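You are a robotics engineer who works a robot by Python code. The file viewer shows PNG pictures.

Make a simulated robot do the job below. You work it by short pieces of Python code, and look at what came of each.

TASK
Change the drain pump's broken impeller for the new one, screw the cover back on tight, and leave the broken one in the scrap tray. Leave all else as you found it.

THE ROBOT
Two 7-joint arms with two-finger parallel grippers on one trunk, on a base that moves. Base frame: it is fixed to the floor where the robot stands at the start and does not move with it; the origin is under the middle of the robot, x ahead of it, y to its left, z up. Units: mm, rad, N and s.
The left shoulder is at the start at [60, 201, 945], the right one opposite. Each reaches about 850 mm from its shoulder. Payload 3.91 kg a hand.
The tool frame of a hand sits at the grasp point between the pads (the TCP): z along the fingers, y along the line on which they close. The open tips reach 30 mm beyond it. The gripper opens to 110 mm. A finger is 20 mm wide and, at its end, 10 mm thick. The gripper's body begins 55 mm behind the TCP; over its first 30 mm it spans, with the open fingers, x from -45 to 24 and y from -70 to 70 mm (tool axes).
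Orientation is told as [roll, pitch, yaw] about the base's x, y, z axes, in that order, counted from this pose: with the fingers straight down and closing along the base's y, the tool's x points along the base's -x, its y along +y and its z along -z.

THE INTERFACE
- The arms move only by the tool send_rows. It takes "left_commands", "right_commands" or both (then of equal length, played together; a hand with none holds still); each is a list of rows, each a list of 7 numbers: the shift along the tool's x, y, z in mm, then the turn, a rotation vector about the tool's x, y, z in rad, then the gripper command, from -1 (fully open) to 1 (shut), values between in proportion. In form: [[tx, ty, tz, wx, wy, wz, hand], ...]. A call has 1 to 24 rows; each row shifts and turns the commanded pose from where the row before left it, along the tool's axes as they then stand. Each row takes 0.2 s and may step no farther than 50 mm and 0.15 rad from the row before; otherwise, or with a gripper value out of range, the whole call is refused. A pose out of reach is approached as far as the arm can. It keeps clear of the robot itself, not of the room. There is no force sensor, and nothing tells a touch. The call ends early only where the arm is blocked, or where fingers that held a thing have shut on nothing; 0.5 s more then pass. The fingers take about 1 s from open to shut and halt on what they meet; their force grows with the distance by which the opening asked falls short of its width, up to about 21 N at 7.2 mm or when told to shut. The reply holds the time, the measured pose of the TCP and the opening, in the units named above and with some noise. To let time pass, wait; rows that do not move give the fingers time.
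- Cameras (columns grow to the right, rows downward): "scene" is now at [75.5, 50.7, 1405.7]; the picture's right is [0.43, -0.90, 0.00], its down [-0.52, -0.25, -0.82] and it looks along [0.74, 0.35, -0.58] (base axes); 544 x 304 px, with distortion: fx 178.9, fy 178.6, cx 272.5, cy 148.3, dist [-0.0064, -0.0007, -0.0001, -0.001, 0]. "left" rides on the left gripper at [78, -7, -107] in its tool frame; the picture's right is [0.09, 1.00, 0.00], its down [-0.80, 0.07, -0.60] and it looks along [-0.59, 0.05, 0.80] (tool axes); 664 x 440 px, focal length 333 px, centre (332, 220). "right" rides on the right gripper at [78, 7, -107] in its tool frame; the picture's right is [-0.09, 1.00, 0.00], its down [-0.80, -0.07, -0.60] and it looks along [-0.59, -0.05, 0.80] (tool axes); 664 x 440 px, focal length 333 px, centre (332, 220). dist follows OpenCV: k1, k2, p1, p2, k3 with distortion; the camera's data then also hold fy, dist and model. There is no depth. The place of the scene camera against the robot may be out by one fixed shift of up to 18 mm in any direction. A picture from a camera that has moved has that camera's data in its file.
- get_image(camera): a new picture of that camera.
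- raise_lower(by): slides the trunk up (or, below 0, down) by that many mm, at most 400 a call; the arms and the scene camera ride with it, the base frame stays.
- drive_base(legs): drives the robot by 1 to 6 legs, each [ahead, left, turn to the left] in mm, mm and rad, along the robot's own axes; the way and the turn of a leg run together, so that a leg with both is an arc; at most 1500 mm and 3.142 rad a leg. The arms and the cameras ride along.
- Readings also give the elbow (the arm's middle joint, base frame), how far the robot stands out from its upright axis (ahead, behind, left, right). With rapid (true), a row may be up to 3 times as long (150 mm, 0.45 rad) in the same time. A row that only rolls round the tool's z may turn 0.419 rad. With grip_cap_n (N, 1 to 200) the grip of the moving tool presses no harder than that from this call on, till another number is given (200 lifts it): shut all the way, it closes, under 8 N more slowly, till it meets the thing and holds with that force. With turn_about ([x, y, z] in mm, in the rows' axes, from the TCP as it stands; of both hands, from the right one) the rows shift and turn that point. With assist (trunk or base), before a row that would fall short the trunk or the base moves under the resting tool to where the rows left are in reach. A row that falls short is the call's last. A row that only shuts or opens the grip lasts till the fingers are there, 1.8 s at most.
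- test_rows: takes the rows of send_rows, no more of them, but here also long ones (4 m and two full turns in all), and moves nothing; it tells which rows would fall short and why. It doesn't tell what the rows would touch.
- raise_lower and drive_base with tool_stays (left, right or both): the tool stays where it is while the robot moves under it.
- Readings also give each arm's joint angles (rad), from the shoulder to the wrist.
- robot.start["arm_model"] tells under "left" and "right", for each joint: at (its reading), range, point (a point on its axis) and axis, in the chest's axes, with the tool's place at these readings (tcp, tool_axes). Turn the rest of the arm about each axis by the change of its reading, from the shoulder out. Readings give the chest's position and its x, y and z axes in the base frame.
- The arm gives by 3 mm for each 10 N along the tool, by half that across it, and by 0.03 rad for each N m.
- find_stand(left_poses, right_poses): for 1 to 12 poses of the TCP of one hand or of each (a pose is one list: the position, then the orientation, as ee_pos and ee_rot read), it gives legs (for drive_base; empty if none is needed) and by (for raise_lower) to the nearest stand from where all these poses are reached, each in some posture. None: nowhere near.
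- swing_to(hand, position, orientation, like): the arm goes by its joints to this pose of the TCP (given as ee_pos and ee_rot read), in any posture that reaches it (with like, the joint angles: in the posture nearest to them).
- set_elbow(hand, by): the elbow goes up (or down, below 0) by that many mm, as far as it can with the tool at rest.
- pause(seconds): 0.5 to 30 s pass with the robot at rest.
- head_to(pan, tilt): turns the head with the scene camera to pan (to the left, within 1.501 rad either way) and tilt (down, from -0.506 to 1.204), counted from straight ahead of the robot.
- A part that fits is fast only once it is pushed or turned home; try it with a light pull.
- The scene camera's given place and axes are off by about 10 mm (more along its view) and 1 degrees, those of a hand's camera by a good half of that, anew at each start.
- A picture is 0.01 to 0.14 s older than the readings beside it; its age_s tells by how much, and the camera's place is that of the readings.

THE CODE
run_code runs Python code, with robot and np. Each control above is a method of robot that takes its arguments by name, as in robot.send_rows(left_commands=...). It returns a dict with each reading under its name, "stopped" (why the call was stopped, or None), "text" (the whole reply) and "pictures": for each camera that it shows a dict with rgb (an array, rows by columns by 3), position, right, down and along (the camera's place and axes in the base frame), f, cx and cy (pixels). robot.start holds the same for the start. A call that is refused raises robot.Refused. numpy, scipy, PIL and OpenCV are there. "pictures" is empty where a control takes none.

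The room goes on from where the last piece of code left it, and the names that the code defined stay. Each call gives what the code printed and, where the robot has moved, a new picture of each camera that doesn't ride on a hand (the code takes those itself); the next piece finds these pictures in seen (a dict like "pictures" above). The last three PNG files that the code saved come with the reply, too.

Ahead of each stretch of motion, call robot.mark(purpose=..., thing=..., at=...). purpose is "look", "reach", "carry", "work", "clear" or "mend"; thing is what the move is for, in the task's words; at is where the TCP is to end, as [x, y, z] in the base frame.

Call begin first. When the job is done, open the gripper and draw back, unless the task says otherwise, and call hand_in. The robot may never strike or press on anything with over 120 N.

Request:
begin()

```text
The code runs in /workdir/runs/start0.
time: 0.0
left_ee_pos: [365.1, 379.7, 1104.2]
left_ee_rot: [-0.003, 0.001, 0.001]
left_gripper_width: 109.8
left_joint angles: [0.147, 0.005, 0.01, 1.351, -0.351, 1.726, -0.201]
left_elbow: [62.5, 318.2, 1260.5]
right_ee_pos: [376.9, 6.4, 1192.8]
right_ee_rot: [-0.002, 0.002, 0.0]
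right_gripper_width: 110.3
right_joint angles: [-1.054, 0.532, -0.442, 0.869, -0.065, 1.995, 0.623]
right_elbow: [143.3, -161.4, 1270.2]
trunk travel left (down, up): [-389.0, 201.0]
robot x, y, heading: [-0.1, -4.7, -0.006]
stands out: [430.0, 287.0, 450.0, 295.0]
chest position: [1.3, 0.9, 944.5]
chest axes: [[1.0, 0.0, -0.0012], [0.0, 1.0, -0.0009], [0.0012, 0.0009, 1.0]]
head pan, tilt: [0.443, 0.614]
at 0 s; pictures: scene
```

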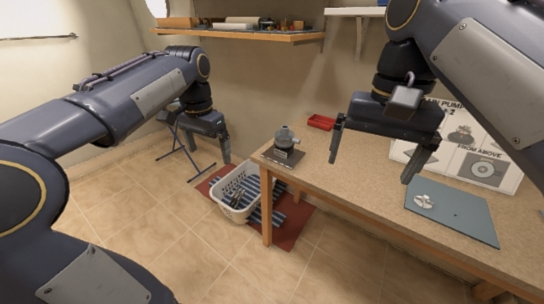

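```python
from PIL import Image
import cv2, json
print(robot.start.keys())
print(robot.start['text'])
print(json.dumps(robot.start['arm_model'], default=lambda o: o.tolist())[:3000])
def save(p,name,scale=1):
    im=Image.fromarray(p['rgb'])
    if scale!=1: im=im.resize((int(im.width*scale),int(im.height*scale)),Image.LANCZOS)
    im.save(name)
P={}
for c in ['scene','left','right']:
    r=robot.get_image(camera=c)
    P[c]=r['pictures'][c]
    print(c,{k:v for k,v in P[c].items() if k!='rgb'})
    save(P[c],c+'.png',3 if c=='scene' else 2)
```

```text
dict_keys(['stopped', 'text', 'time', 'left_ee_pos', 'left_ee_rot', 'left_gripper_width', 'left_joint angles', 'left_elbow', 'right_ee_pos', 'right_ee_rot', 'right_gripper_width', 'right_joint angles', 'right_elbow', 'trunk travel left (down, up)', 'robot x, y, heading', 'stands out', 'chest position', 'chest axes', 'head pan, tilt', 'pictures', 'arm_model'])
time: 0.0
left_ee_pos: [365.1, 379.7, 1104.2]
left_ee_rot: [-0.003, 0.001, 0.001]
left_gripper_width: 109.8
left_joint angles: [0.147, 0.005, 0.01, 1.351, -0.351, 1.726, -0.201]
left_elbow: [62.5, 318.2, 1260.5]
right_ee_pos: [376.9, 6.4, 1192.8]
right_ee_rot: [-0.002, 0.002, 0.0]
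right_gripper_width: 110.3
right_joint angles: [-1.054, 0.532, -0.442, 0.869, -0.065, 1.995, 0.623]
right_elbow: [143.3, -161.4, 1270.2]
trunk travel left (down, up): [-389.0, 201.0]
robot x, y, heading: [-0.1, -4.7, -0.006]
stands out: [430.0, 287.0, 450.0, 295.0]
chest position: [1.3, 0.9, 944.5]
chest axes: [[1.0, 0.0, -0.0012], [0.0, 1.0, -0.0009], [0.0012, 0.0009, 1.0]]
head pan, tilt: [0.443, 0.614]
{"left": {"at": [0.14626, 0.00524, 0.01117, 1.35158, -0.35099, 1.72561, -0.20019], "range": [[-2.25147, 2.25147], [-1.46608, 2.05949], [-2.56563, 2.56563], [0.03491, 2.6529], [-2.86234, 2.86234], [-2.00713, 2.00713], [-3.00197, 3.00197]], "point": [[59.0, 145.5, -150.8], [58.8, 200.5, 0.5], [59.2, 235.3, 95.7], [60.1, 316.4, 318.0], [156.8, 336.0, 333.6], [362.2, 377.7, 366.6], [362.3, 377.7, 296.6]], "axis": [[-0.0012, 0.342, 0.9397], [-0.1454, 0.9296, -0.3386], [-0.0039, -0.3427, -0.9394], [-0.1343, 0.9311, -0.3391], [-0.9681, -0.1964, -0.1558], [-0.1989, 0.98, 0.0006], [-0.0016, -0.0009, 1.0]], "slides": [false, false, false, false, false, false, false], "tcp": [362.5, 377.8, 161.6], "tool_axes": [[-1.0, 0.0, -0.0016], [0.0, 1.0, 0.0009], [0.0016, 0.0009, -1.0]]}, "right": {"at": [-1.05435, 0.53302, -0.44122, 0.8697, -0.06493, 1.99526, 0.62343], "range": [[-2.25147, 2.25147], [-1.46608, 2.05949], [-2.56563, 2.56563], [0.03491, 2.6529], [-2.86234, 2.86234], [-2.00713, 2.00713], [-3.00197, 3.00197]], "point": [[59.0, -147.0, -151.0], [58.8, -202.3, 0.1], [84.1, -190.2, 97.6], [143.2, -162.1, 324.9], [217.0, -109.0, 366.2], [373.8, 3.9, 453.9], [373.9, 3.9, 383.9]], "axis": [[0.0012, 0.3438, -0.9391], [-0.8698, 0.4637, 0.1687], [0.2497, 0.1188, 0.961], [-0.6047, 0.7942, 0.0589], [0.739, 0.532, 0.4134], [-0.5842, 0.8116, -0.0001], [0.0015, 0.001, -1.0]], "slides": [false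, false, false, false, false, false, false], "tcp": [374.1, 4.1, 248.9], "tool_axes": [[-1.0, -0.0004, -0.0015], [-0.0004, 1.0, 0.001], [0.0015, 0.001, -1.0]]}}
scene {'position': array([  75.5,   50.7, 1405.7]), 'right': array([ 4.295e-01, -9.031e-01,  3.000e-04]), 'down': array([-0.522 , -0.2485, -0.816 ]), 'along': array([ 0.7369,  0.3503, -0.5781]), 'f': 178.9, 'cx': 272.5, 'cy': 148.3, 'fy': 178.6, 'dist': array([-0.0064, -0.0007, -0.0001, -0.001 ,  0.    ]), 'model': 'radial', 'age_s': 0.042}
left {'position': array([ 288.9,  372.8, 1210.3]), 'right': array([-8.96e-02,  9.96e-01,  7.00e-04]), 'down': array([0.802 , 0.0717, 0.593 ]), 'along': array([ 0.5905,  0.0536, -0.8052]), 'f': 333.1, 'cx': 332.0, 'cy': 220.0, 'age_s': 0.035}
right {'position': array([ 299.8,   13.8, 1298.4]), 'right': array([ 8.580e-02,  9.964e-01, -7.000e-04]), 'down': array([ 0.802 , -0.0687,  0.5934]), 'along': array([ 0.5911, -0.0515, -0.8049]), 'f': 333.1, 'cx': 332.0, 'cy': 220.0, 'age_s': 0.025}
at 0 s; pictures: scene.png, left.png, right.png
```

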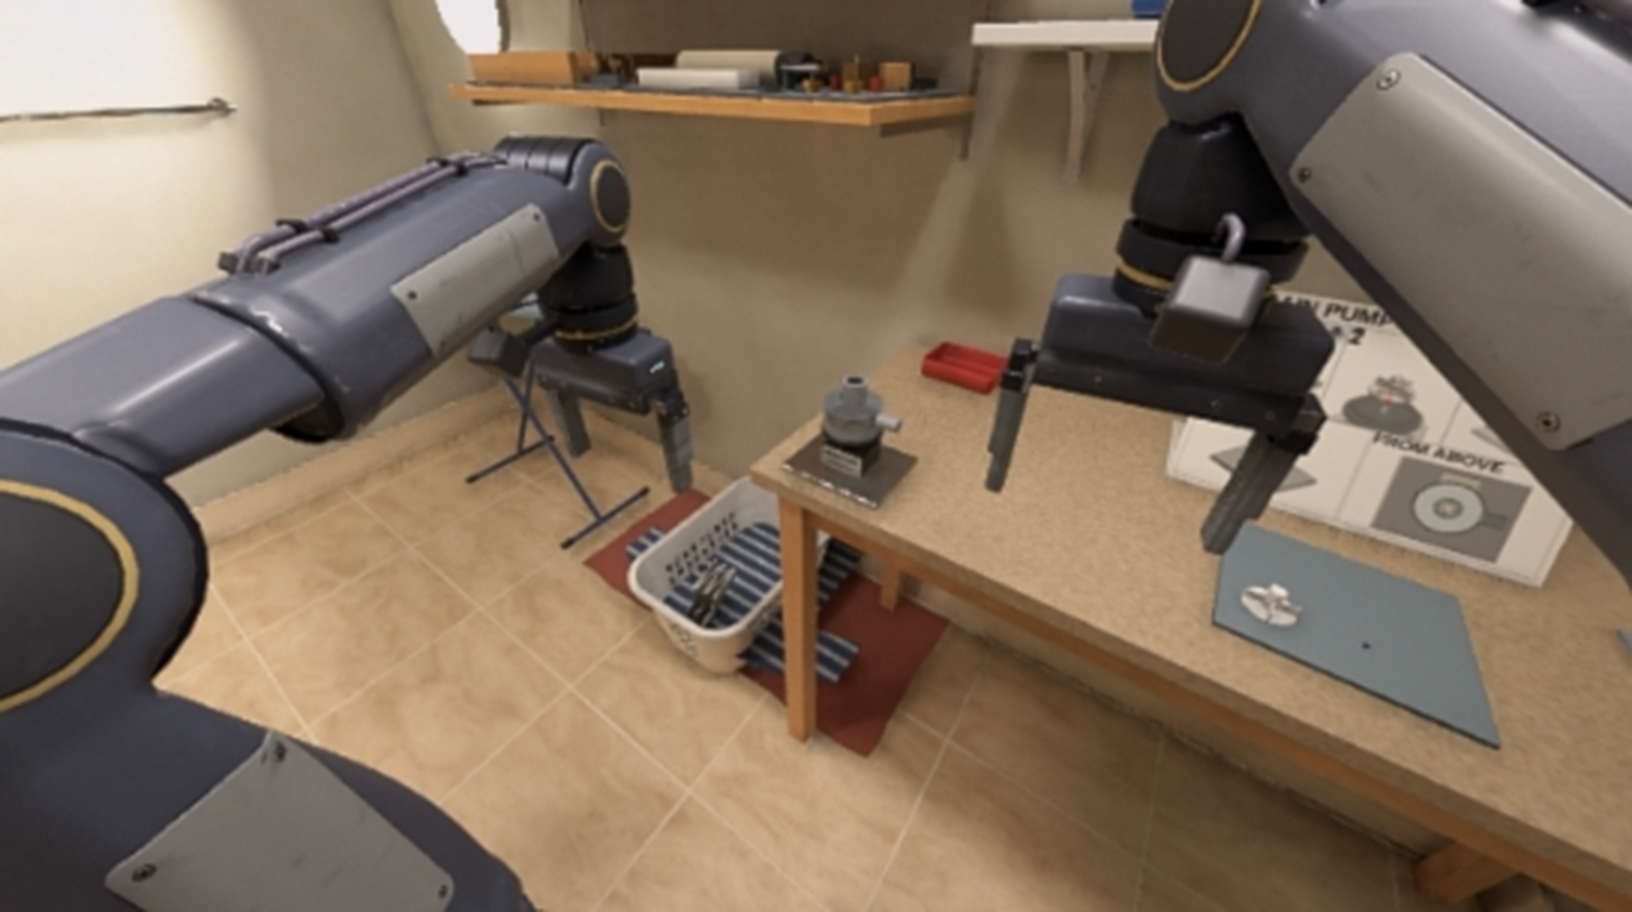

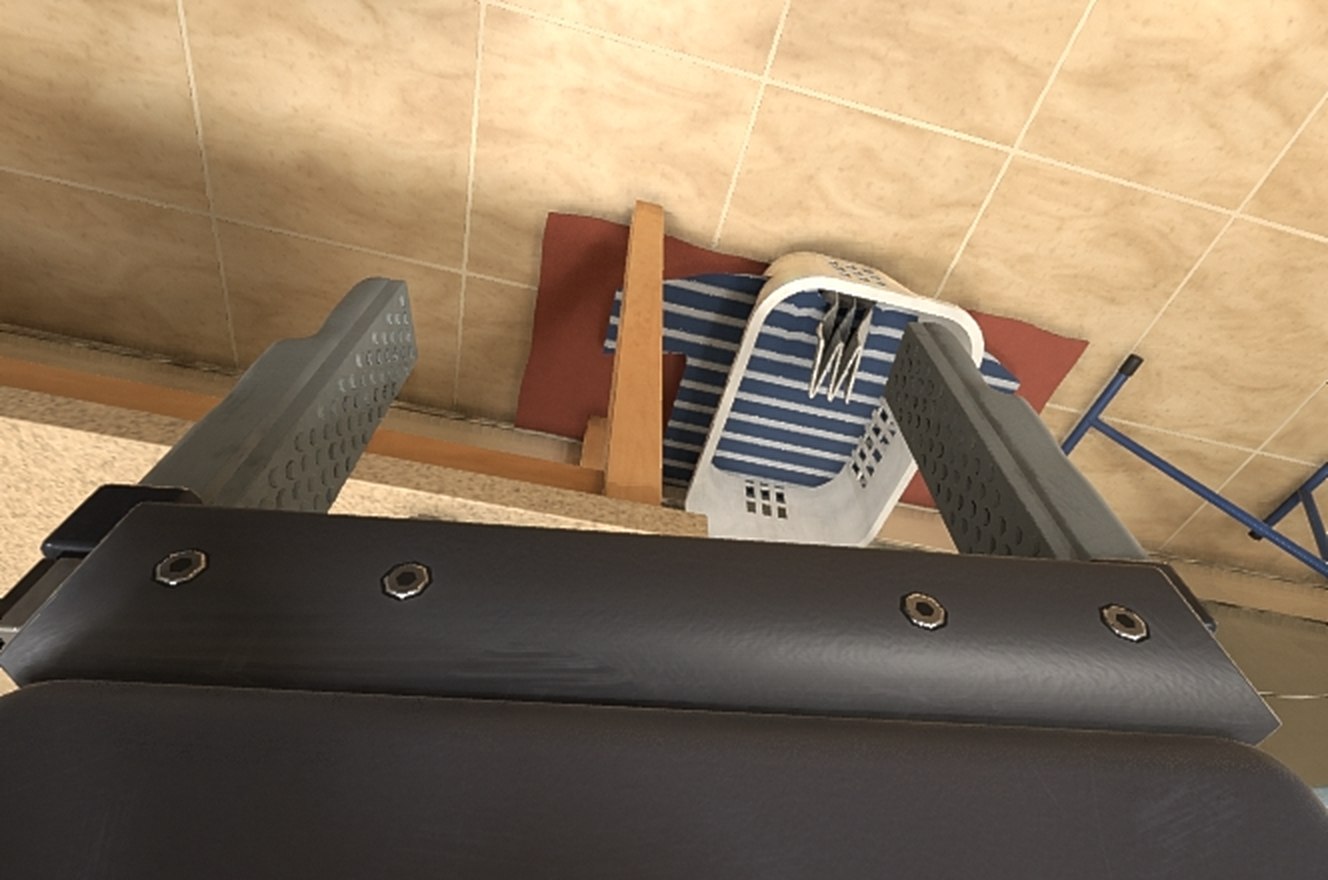

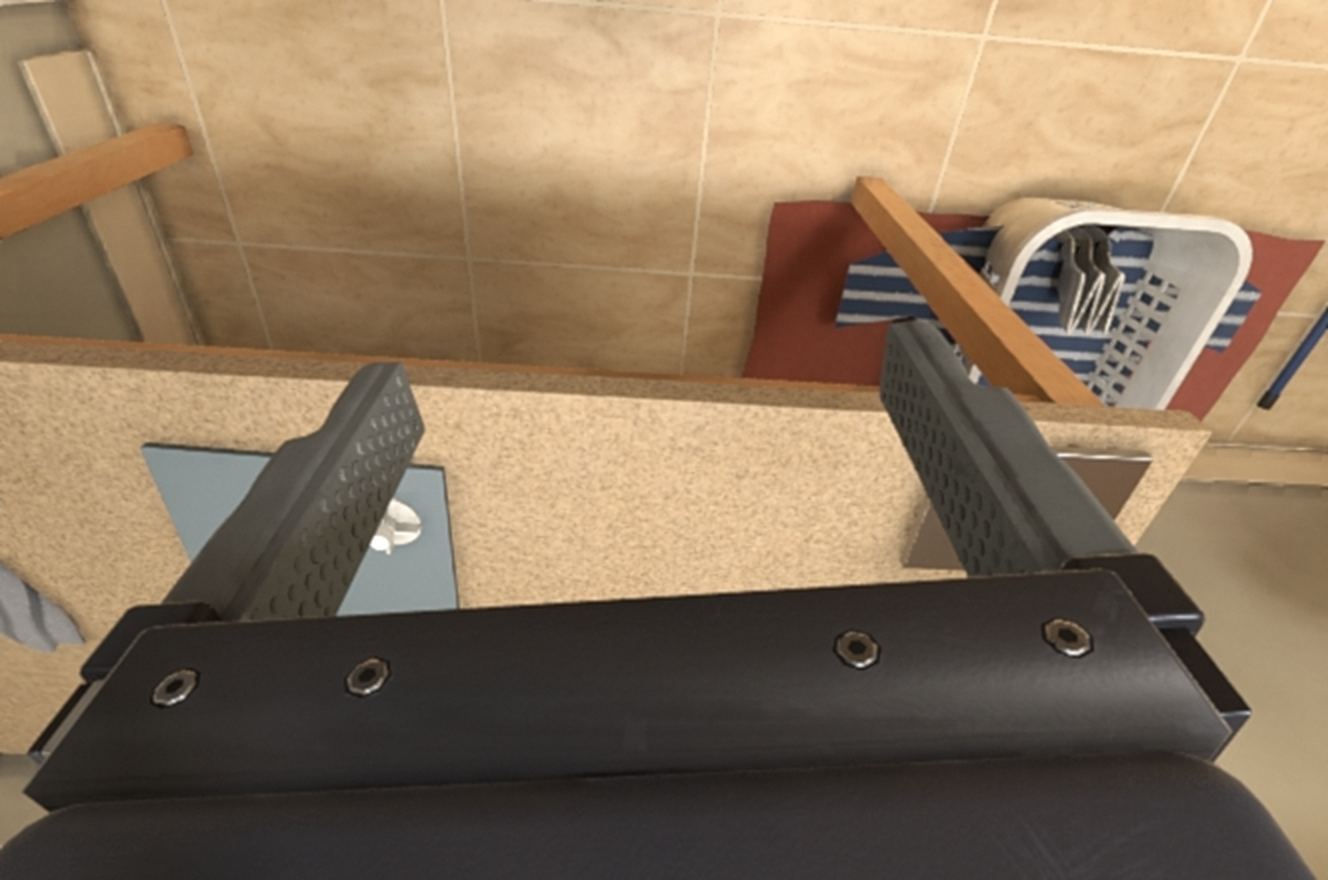

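```python
from scipy.spatial.transform import Rotation as Rot
def ray(p,u,v):
    fx=p['f']; fy=p.get('fy',fx)
    if 'dist' in p:
        K=np.array([[fx,0,p['cx']],[0,fy,p['cy']],[0,0,1]])
        x,y=cv2.undistortPoints(np.array([[[u,v]]],float),K,np.array(p['dist'],float))[0,0]
    else:
        x,y=(u-p['cx'])/fx,(v-p['cy'])/fy
    d=x*np.array(p['right'])+y*np.array(p['down'])+np.array(p['along'])
    return np.array(p['position'],float),d/np.linalg.norm(d)
def proj(p,X):
    X=np.atleast_2d(np.array(X,float))-p['position']
    c=np.stack([X@p['right'],X@p['down'],X@p['along']],1)
    fx=p['f']; fy=p.get('fy',fx)
    K=np.array([[fx,0,p['cx']],[0,fy,p['cy']],[0,0,1]])
    uv,_=cv2.projectPoints(c,np.zeros(3),np.zeros(3),K,np.array(p.get('dist',np.zeros(5)),float))
    return uv[:,0].squeeze()
def onz(p,u,v,z):
    o,d=ray(p,u,v); return o+d*(z-o[2])/d[2]
def tri(obs):
    A=np.zeros((3,3));b=np.zeros(3);rs=[]
    for p,u,v in obs:
        o,d=ray(p,u,v);M=np.eye(3)-np.outer(d,d);A+=M;b+=M@o;rs.append((o,M))
    X=np.linalg.solve(A,b)
    return X,[round(float(np.linalg.norm(M@(X-o))),1) for o,M in rs]
def crop(p,name,box,scale=6,flip=False):
    im=Image.fromarray(p['rgb']).crop(box)
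    im=im.resize((im.width*scale,im.height*scale),Image.BICUBIC)
    if flip: im=im.rotate(180)
    im.save(name)
np.set_printoptions(precision=3,suppress=True)
S,L,R=P['scene'],P['left'],P['right']
print('corner',tri([(S,752/3,470/3),(R,1210/2,428/2),(L,707/2,535/2)]))
print('corner',tri([(S,752/3,470/3),(R,1210/2,428/2)]))
print('mat corner',tri([(S,1214/3,621/3),(R,443/2,467/2)]))
print('mat corner2',tri([(S,1499/3,746/3),(R,143/2,445/2)]))
print('plate corner',tri([(S,781/3,468/3),(R,1149/2,456/2)]))
print('plate corner',tri([(S,917/3,459/3),(R,903/2,566/2)]))
print('leg',tri([(S,800/3,740/3),(R,868/2,178/2),(L,648/2,202/2)]))
crop(S,'a.png',(240,105,350,185),10)
crop(S,'b.png',(380,85,544,260),7)
```

```text
corner (array([652.44 , 439.816, 851.956]), [13.2, 6.0, 11.6])
corner (array([670.528, 453.357, 840.895]), [8.1, 8.1])
mat corner (array([ 615.849, -193.349,  885.643]), [3.3, 3.3])
mat corner2 (array([ 596.289, -451.919,  854.868]), [3.5, 3.5])
plate corner (array([697.817, 412.562, 839.953]), [7.9, 7.9])
plate corner (array([794.964, 204.761, 861.833]), [6.9, 6.9])
leg (array([672.917, 377.584, -18.447]), [9.2, 12.6, 13.6])
at 0 s; pictures: a.png, b.png
```

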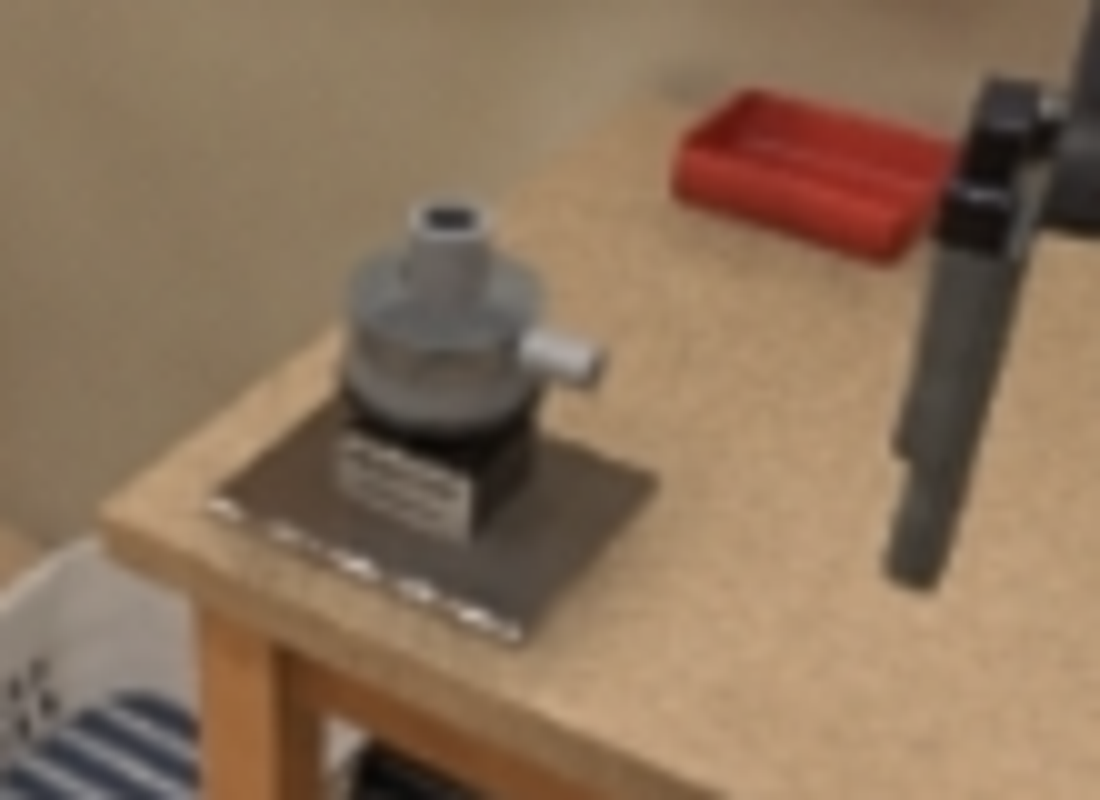

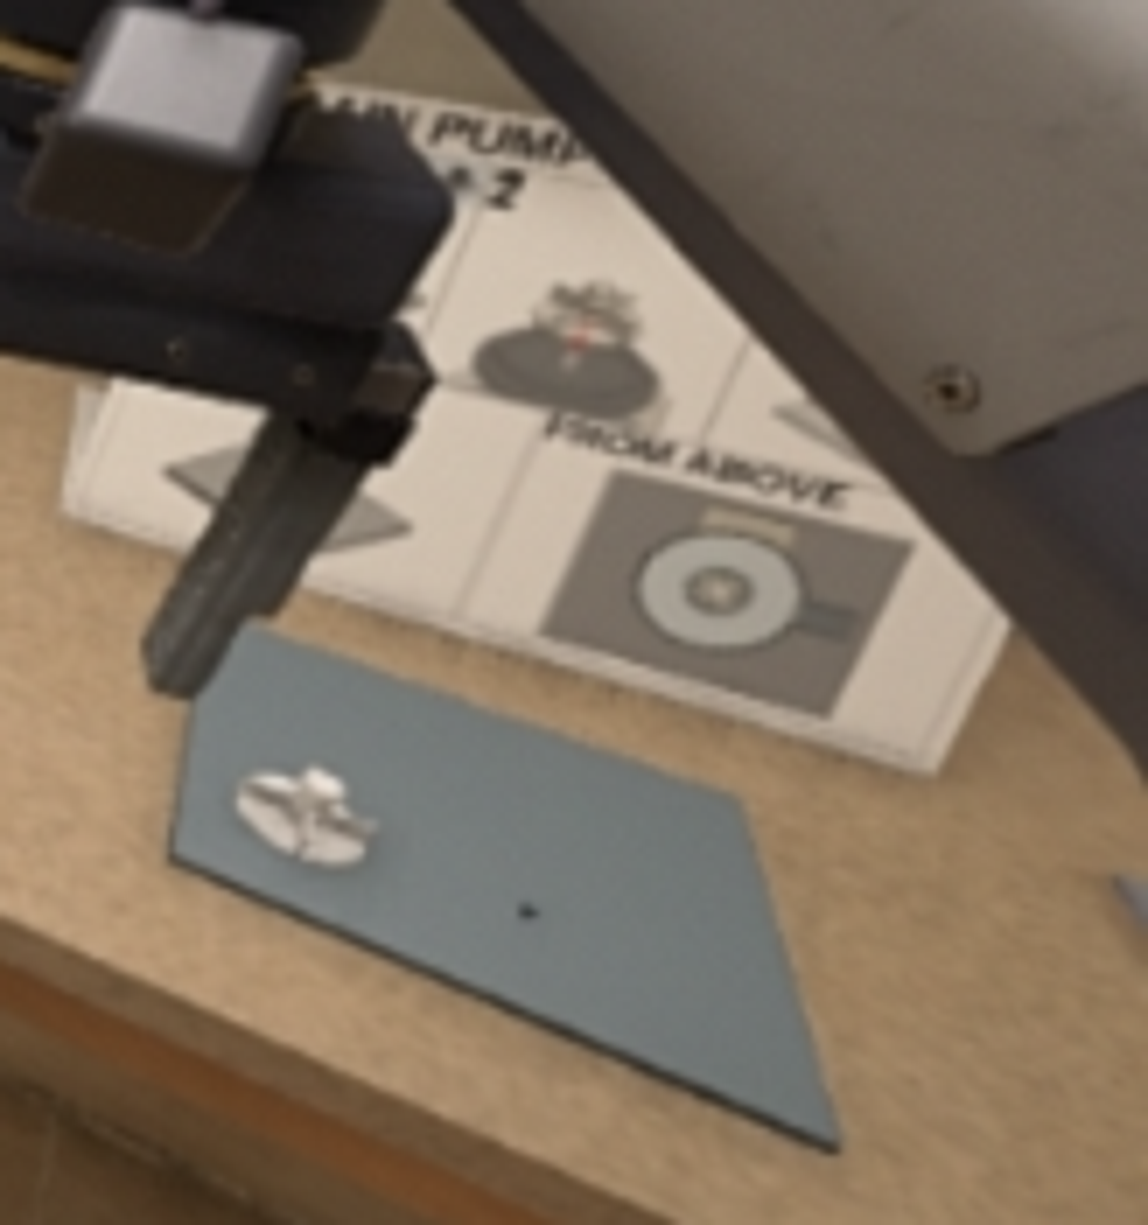

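```python
for z in (850,870):
    print('z',z)
    for n,(u,v) in dict(corner=(752,470),edge2=(1632,850),cardL=(1167,478),cardR=(1541,587),imp=(1271,608),dot=(1366,646),plA=(781,468),plB=(877,508),plC=(917,459),trayA=(922,374),trayB=(986,393),farcorner=(915,345)).items():
        print(' ',n,onz(S,u/3,v/3,z).round())
    for n,(u,v) in dict(corner=(1210,428),edge=(0,360),imp=(390,522),plA=(1149,456),plC=(903,566),mat=(443,467),mat2=(143,445)).items():
        print('  R',n,onz(R,u/2,v/2,z).round())
import inspect
print([m for m in dir(robot) if not m.startswith('_')])
```

```text
z 850
  corner [671. 455. 850.]
  edge2 [ 535. -526.  850.]
  cardL [ 947. -176.  850.]
  cardR [ 901. -617.  850.]
  imp [ 708. -282.  850.]
  dot [ 691. -374.  850.]
  plA [696. 414. 850.]
  plB [671. 233. 850.]
  plC [820. 214. 850.]
  trayA [1127.  296.  850.]
  trayB [1103.  151.  850.]
  farcorner [1266.  354.  850.]
  R corner [655. 435. 850.]
  R edge [ 509. -517.  850.]
  R imp [ 701. -274.  850.]
  R plA [681. 395. 850.]
  R plC [800. 203. 850.]
  R mat [ 642. -207.  850.]
  R mat2 [ 597. -452.  850.]
z 870
  corner [649. 441. 870.]
  edge2 [ 518. -505.  870.]
  cardL [ 915. -168.  870.]
  cardR [ 872. -593.  870.]
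  imp [ 685. -270.  870.]
  dot [ 669. -359.  870.]
  plA [674. 401. 870.]
  plB [650. 226. 870.]
  plC [793. 208. 870.]
  trayA [1090.  287.  870.]
  trayB [1066.  148.  870.]
  farcorner [1223.  343.  870.]
  R corner [639. 416. 870.]
  R edge [ 500. -493.  870.]
  R imp [ 683. -261.  870.]
  R plA [664. 378. 870.]
  R plC [778. 195. 870.]
  R mat [ 626. -197.  870.]
  R mat2 [ 584. -431.  870.]
['Refused', 'start']
at 0 s; pictures: none, as the robot has not moved
```

```python
robot.mark(purpose="look",thing="floor between the base and the bench",at=[377,6,1193])
r=robot.head_to(pan=0.15,tilt=1.1)
print(r['text'])
p=robot.get_image(camera='scene')['pictures']['scene']; S1=p
save(p,'a.png',3)
```

```text
time: 1.3
left_ee_pos: [365.1, 379.5, 1104.3]
left_ee_rot: [-0.003, 0.001, 0.001]
left_gripper_width: 109.8
left_joint angles: [0.147, 0.005, 0.01, 1.351, -0.351, 1.726, -0.201]
left_elbow: [62.5, 318.2, 1260.5]
right_ee_pos: [377.0, 6.4, 1192.5]
right_ee_rot: [-0.002, 0.002, 0.0]
right_gripper_width: 110.3
right_joint angles: [-1.054, 0.534, -0.442, 0.869, -0.065, 1.997, 0.623]
right_elbow: [143.3, -161.4, 1270.2]
trunk travel left (down, up): [-389.0, 201.0]
robot x, y, heading: [-0.1, -4.7, -0.006]
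stands out: [430.0, 287.0, 450.0, 295.0]
chest position: [1.3, 0.9, 944.5]
chest axes: [[1.0, 0.0, -0.0012], [0.0, 1.0, -0.0009], [0.0012, 0.0009, 1.0]]
head pan, tilt: [0.15, 1.098]
at 1 s; pictures: scene, a.png
```

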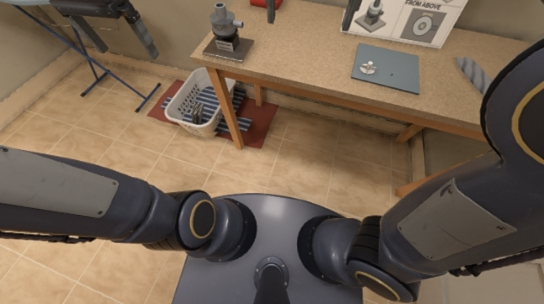

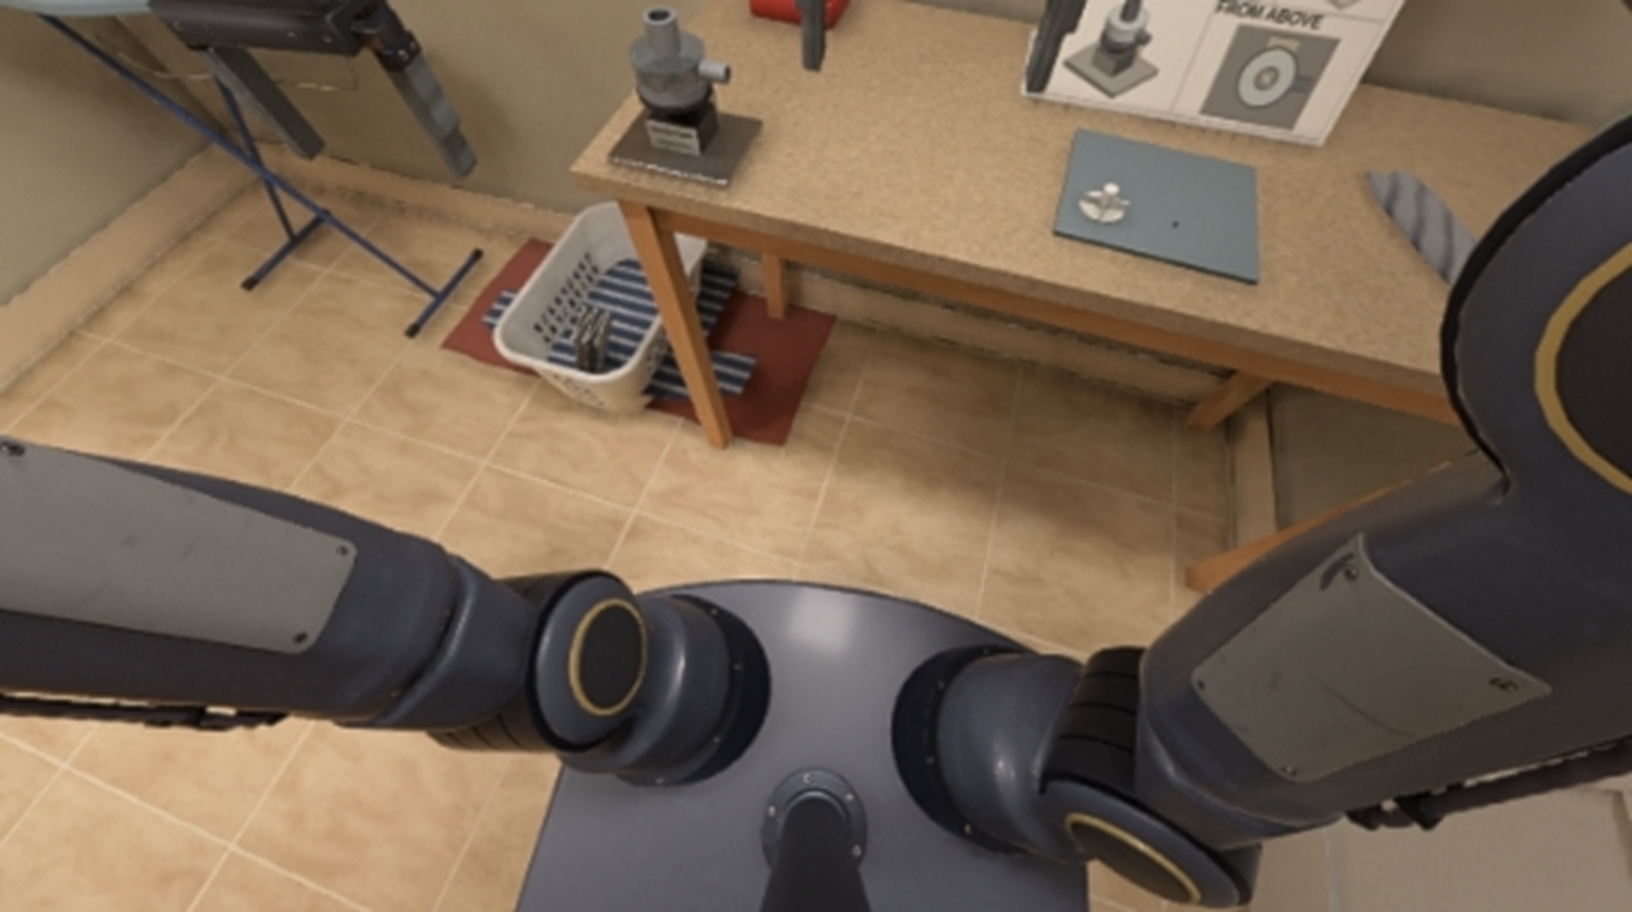

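```python
print(S1['position'])
for z in (760,790,820): print('chest front',onz(S1,800/3,580/3,z))
for n,(u,v) in dict(leg=(718,446),rug=(783,444),rug2=(441,346),legR=(1195,585),wall=(1178,540),basket=(600,410)).items(): print(n,onz(S1,u/3,v/3,0).round())
for n,(u,v) in dict(corner=(571,169),plA=(607,162),plB=(728,186),plC=(762,121),imp=(1103,208),edge=(1440,372)).items(): print(n,onz(S1,u/3,v/3,855).round())
R0=np.diag([-1.,1,-1])
def rpy2R(r): return Rot.from_euler('xyz',r).as_matrix()@R0
def R2rpy(M): return Rot.from_matrix(M@R0.T).as_euler('xyz')
r=robot.find_stand(left_poses=[[745,310,1000,0,0,0],[745,310,1080,0,0,0]],right_poses=[[745,310,960,0,0,0.5],[745,310,1050,0,0,0.5],[700,-275,890,0,0,-0.3]])
print(r['text'])
r=robot.find_stand(right_poses=[[1140,215,900,0,0,0.3]])
print(r['text'])
r=robot.find_stand(right_poses=[[1140,215,900,0,-0.6,0.3]])
print(r['text'])
r=robot.find_stand(left_poses=[[1140,215,900,0,-0.6,-0.15]])
print(r['text'])
r=robot.find_stand(left_poses=[[1140,215,900,0,0,-0.15]])
print(r['text'])
```

```text
[  49.1   13.  1358.1]
chest front [181.431  52.221 760.   ]
chest front [174.793  50.254 790.   ]
chest front [168.156  48.287 820.   ]
leg [689. 394.   0.]
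rug [723. 213.   0.]
rug2 [ 902. 1337.    0.]
legR [ 485. -885.    0.]
wall [ 599. -860.    0.]
basket [752. 765.   0.]
corner [689. 466. 855.]
plA [711. 420. 855.]
plB [687. 236. 855.]
plC [840. 218. 855.]
imp [ 722. -281.  855.]
edge [ 503. -642.  855.]
legs: [[300.0, 225.0, 0.0]]
by: 100.0
legs: [[450.0, 75.0, 0.0], [0.0, 0.0, 1.047]]
by: 200.0
legs: [[375.0, 225.0, 0.0], [0.0, 0.0, 0.524]]
by: 200.0
legs: [[450.0, 0.0, 0.0]]
by: 200.0
legs: [[525.0, 0.0, 0.0], [0.0, 0.0, -0.524]]
by: 200.0
at 1 s; pictures: scene
```

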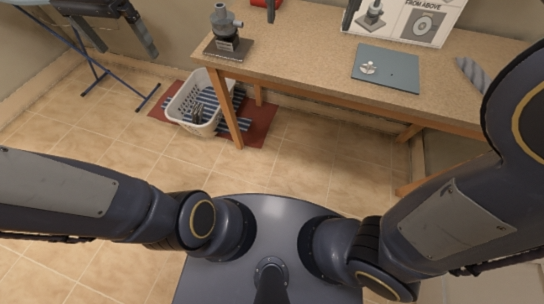

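```python
n=np.array([0.988,-0.153,0])
o,d=ray(S,975/3,105/3); Xs=o+d*(1200-n@o)/(n@d); print('shelf at wall',Xs, 'front',onz(S,868/3,112/3,Xs[2]), onz(S,450/3,92/3,Xs[2]))
assert onz(S,868/3,112/3,Xs[2])[0]>830
th=0.45
V=np.array([[np.sin(th)/th,-(1-np.cos(th))/th],[(1-np.cos(th))/th,np.sin(th)/th]])
al=np.linalg.solve(V,[335,170]); print(al)
robot.mark(purpose="reach",thing="drain pump",at=[500,666,1274])
r=robot.raise_lower(by=170)
r=robot.drive_base(legs=[[float(al[0]),float(al[1]),th]])
print(r['stopped'])
r=robot.head_to(pan=-0.35,tilt=0.85)
print(r['text'])
def grab(c):
    global last
    last=robot.get_image(camera=c); return last['pictures'][c]
S2,R2=grab('scene'),grab('right')
save(S2,'a.png',3); save(R2,'b.png',2)
print(last.keys())
```

```text
shelf at wall [1259.535  290.329 1347.853] front [ 990.346  398.742 1347.853] [1264.976 1766.246 1347.853]
[367.578  91.747]
None
time: 8.0
left_ee_pos: [493.4, 670.8, 1274.8]
left_ee_rot: [-0.001, 0.002, 0.452]
left_gripper_width: 109.8
left_joint angles: [0.166, 0.005, 0.031, 1.349, -0.351, 1.728, -0.201]
left_elbow: [246.6, 483.5, 1430.2]
right_ee_pos: [666.6, 339.6, 1361.2]
right_ee_rot: [-0.002, 0.003, 0.449]
right_gripper_width: 110.3
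right_joint angles: [-1.056, 0.534, -0.443, 0.867, -0.065, 1.998, 0.623]
right_elbow: [529.6, 84.1, 1439.8]
trunk travel left (down, up): [-559.0, 31.0]
robot x, y, heading: [326.8, 171.7, 0.451]
stands out: [430.0, 287.0, 450.0, 295.0]
chest position: [331.6, 170.8, 1114.8]
chest axes: [[0.9004, 0.4351, -0.0013], [-0.4351, 0.9004, -0.0009], [0.0007, 0.0014, 1.0]]
head pan, tilt: [-0.353, 0.848]
dict_keys(['stopped', 'text', 'taken', 'pictures'])
at 8 s; pictures: scene, a.png, b.png
```

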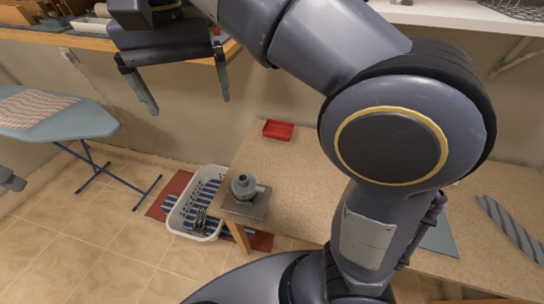

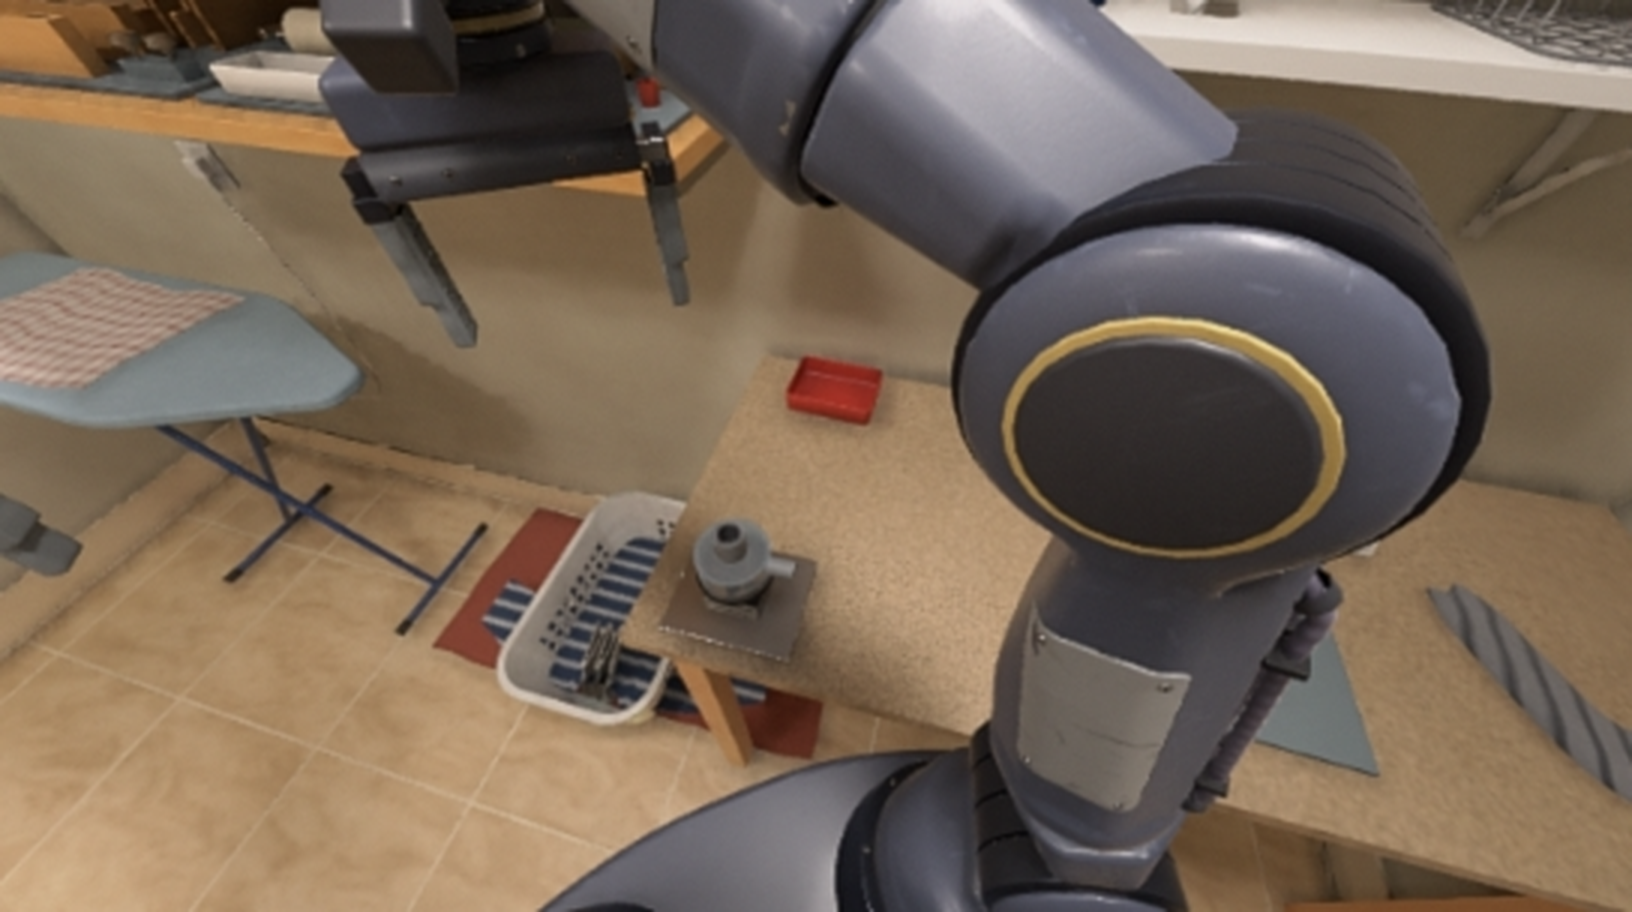

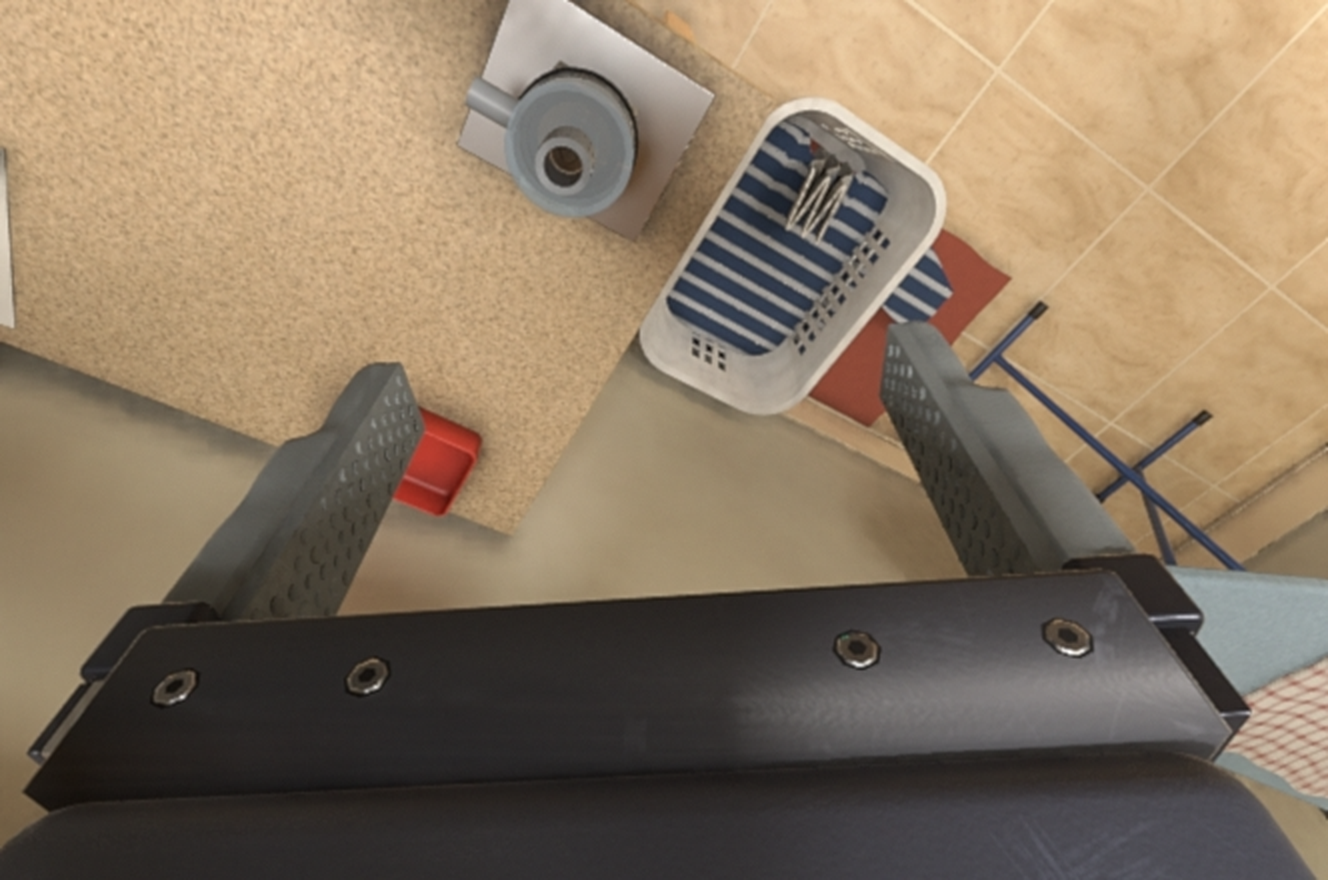

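```python
st=r
crop(R2,'a.png',(210,0,380,130),8,flip=True)
print('inlet top',tri([(R2,563/2,167/2),(S2,728/3,533/3),(S,854/3,381/3),(S1,660/3,16/3)]))
print('inlet top',tri([(R2,563/2,167/2),(S,854/3,381/3)]))
print('plA',tri([(R2,714/2,95/2),(R,1149/2,456/2)]))
print('plC',tri([(R2,458/2,145/2),(R,903/2,566/2)]))
for n_,(u,v) in dict(A=(714,95),C=(458,145),D=(635,240),far=(513,535)).items(): print(n_,onz(R2,u/2,v/2,860))
for n_,(u,v) in dict(A=(481,437),B=(443,516)).items(): print(n_,onz(R2,u/2,v/2,885))
for u,v in [(787,392),(803,356),(883,369),(872,408)]: print(onz(S2,u/3,v/3,885))
AM=robot.start['arm_model']
def fk(hand,q,state):
    m=AM[hand]; T=np.eye(4); pts=[]
    for i in range(7):
        a=np.array(m['axis'][i]);p=np.array(m['point'][i])
        pts.append((T@np.r_[p,1])[:3])
        Ri=Rot.from_rotvec(a/np.linalg.norm(a)*(q[i]-m['at'][i])).as_matrix()
        Ti=np.eye(4);Ti[:3,:3]=Ri;Ti[:3,3]=p-Ri@p
        T=T@Ti
    C=np.array(state['chest axes']).T; c=np.array(state['chest position'])
    pos=c+C@(T@np.r_[m['tcp'],1])[:3]
    M=C@T[:3,:3]@np.array(m['tool_axes']).T
    return pos,M,[c+C@p for p in pts]
for h in ('left','right'):
    p_,M_,_=fk(h,st[h+'_joint angles'],st); print(p_,R2rpy(M_),st[h+'_ee_pos'])
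from scipy.spatial.transform import Slerp
def pose(h,state=None):
    s=state or st
    return np.array(s[h+'_ee_pos'],float),rpy2R(s[h+'_ee_rot'])
def g_of(w): return float(np.clip(1-2*w/110.,-1,1))
def to_rows(p0,M0,poses,grips):
    rows=[];p,M=p0,M0
    if np.isscalar(grips): grips=[grips]*len(poses)
    for (p1,M1),g in zip(poses,grips):
        rows.append([float(x) for x in np.r_[M.T@(p1-p),Rot.from_matrix(M.T@M1).as_rotvec(),g]])
        p,M=p1,M1
    return rows
def path(p0,M0,p1,M1,via=(),n=None,step=40,astep=0.12,ease=True):
    # Bezier through control points 'via', eased ends
    C=[np.array(p0,float)]+[np.array(v,float) for v in via]+[np.array(p1,float)]
    def bez(t):
        c=C
        while len(c)>1: c=[(1-t)*a+t*b for a,b in zip(c[:-1],c[1:])]
        return c[0]
    ts=np.linspace(0,1,201);B=np.array([bez(t) for t in ts])
    s=np.r_[0,np.cumsum(np.linalg.norm(np.diff(B,axis=0),axis=1))]
    rv=Rot.from_matrix(M0.T@M1).as_rotvec()
    if n is None: n=max(1,int(np.ceil(max(s[-1]/step,np.linalg.norm(rv)/astep)))+(1 if ease else 0))
    w=np.ones(n)
    if ease and n>=3: w[0]=w[-1]=0.5
    f=np.cumsum(w)/w.sum()
    out=[]
    for x in f:
        t=np.interp(x*s[-1],s,ts) if s[-1]>1e-6 else x
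        out.append((bez(t),M0@Rot.from_rotvec(rv*x).as_matrix()))
    return out
def brief(s=None):
    s=s or st
    print('t',s['time'],'stopped:',s['stopped'])
    for h in ('left','right'):
        print(h,s[h+'_ee_pos'],s[h+'_ee_rot'],'w',s[h+'_gripper_width'],'q',s[h+'_joint angles'],'elb',s[h+'_elbow'])
    print('base',s['robot x, y, heading'],'chest',s['chest position'])
def send(left=None,right=None,**kw):
    global st
    a={}
    if left is not None:a['left_commands']=left
    if right is not None:a['right_commands']=right
    st=robot.send_rows(**a,**kw)
    if st['stopped']: print('STOPPED',st['text'])
    return st
def test(left=None,right=None,**kw):
    a={}
    if left is not None:a['left_commands']=left
    if right is not None:a['right_commands']=right
    t=robot.test_rows(**a,**kw); print(t['text']); return t
p0,M0=pose('right')
rr=to_rows(p0,M0,path(p0,M0,[760,-260,1150],rpy2R([0,-0.65,-0.4]),via=[[820,50,1280]]),-1)
print(len(rr)); test(right=rr)
```

```text
inlet top (array([ 713.971,  293.983, 1040.04 ]), [4.1, 4.5, 4.4, 4.3])
inlet top (array([ 716.771,  293.731, 1034.966]), [3.3, 3.3])
plA (array([669.332, 382.843, 863.976]), [0.1, 0.1])
plC (array([779.941, 195.11 , 868.774]), [0.5, 0.5])
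A [669.913 383.223 860.   ]
C [783.036 192.949 860.   ]
D [807.604 362.323 860.   ]
far [1222.947  342.693  860.   ]
A [1064.067  275.242  885.   ]
B [1195.944  256.241  885.   ]
[1107.252  292.106  885.   ]
[1211.063  275.056  885.   ]
[1188.089  120.504  885.   ]
[1081.374  137.964  885.   ]
[ 493.443  669.044 1276.406] [-0.    -0.001  0.45 ] [493.4, 670.8, 1274.8]
[ 666.491  337.529 1363.81 ] [-0.001 -0.001  0.451] [666.6, 339.6, 1361.2]
18
every row is in reach
at 8 s; pictures: scene, a.png
```

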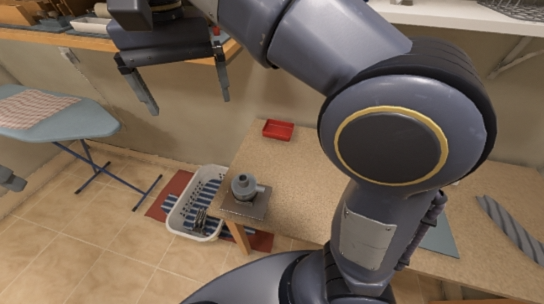

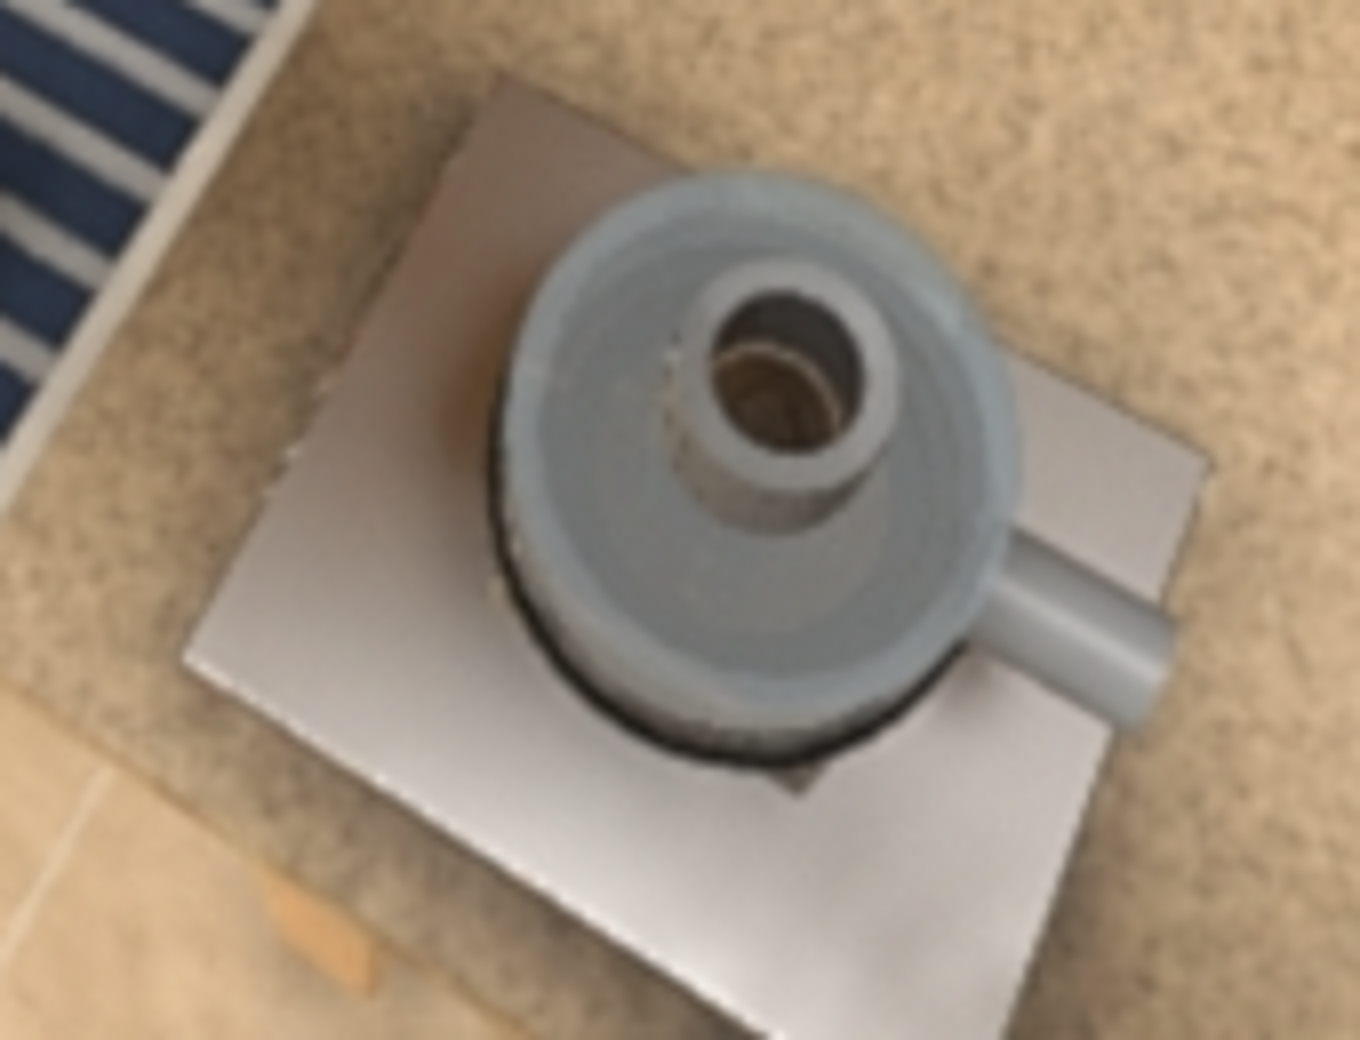

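```python
pr,Mr=pose('right');pl,Ml=pose('left')
N=20
rr=to_rows(pr,Mr,path(pr,Mr,[715,-325,1185],rpy2R([0,-0.66,-0.3]),via=[[860,30,1270]],n=N),-1)
ll=to_rows(pl,Ml,path(pl,Ml,[665,425,1150],rpy2R([0,0,-1.2]),via=[[620,590,1210]],n=N),-1)
t=test(ll,rr)
print(np.linalg.norm(np.array(rr)[:,:3],axis=1).max())
if 'every row is in reach' in t['text'] and 'short' not in t['text']:
    robot.mark(purpose="reach",thing="pump cover",at=[665,425,1150])
    send(ll,rr);brief()
    S3,L3,R3=grab('scene'),grab('left'),grab('right'); st3=st
    crop(L3,'a.png',(0,0,664,440),2,True);crop(R3,'b.png',(0,0,664,440),3,True)
```

```text
every row is in reach
37.705070623500895
t 13.1 stopped: None
left [665.4, 422.3, 1150.9] [0.001, 0.003, -1.198] w 109.8 q [-0.192, 0.377, 0.41, 1.648, -0.449, 1.374, -0.916] elb [367.7, 510.1, 1417.8]
right [715.2, -326.8, 1185.0] [0.006, -0.66, -0.3] w 110.3 q [-0.609, -1.175, -0.611, 1.808, -1.351, 1.515, 0.243] elb [333.7, -285.2, 1175.0]
base [326.8, 171.8, 0.451] chest [330.8, 169.4, 1114.3]
at 13 s; pictures: scene, a.png, b.png
```

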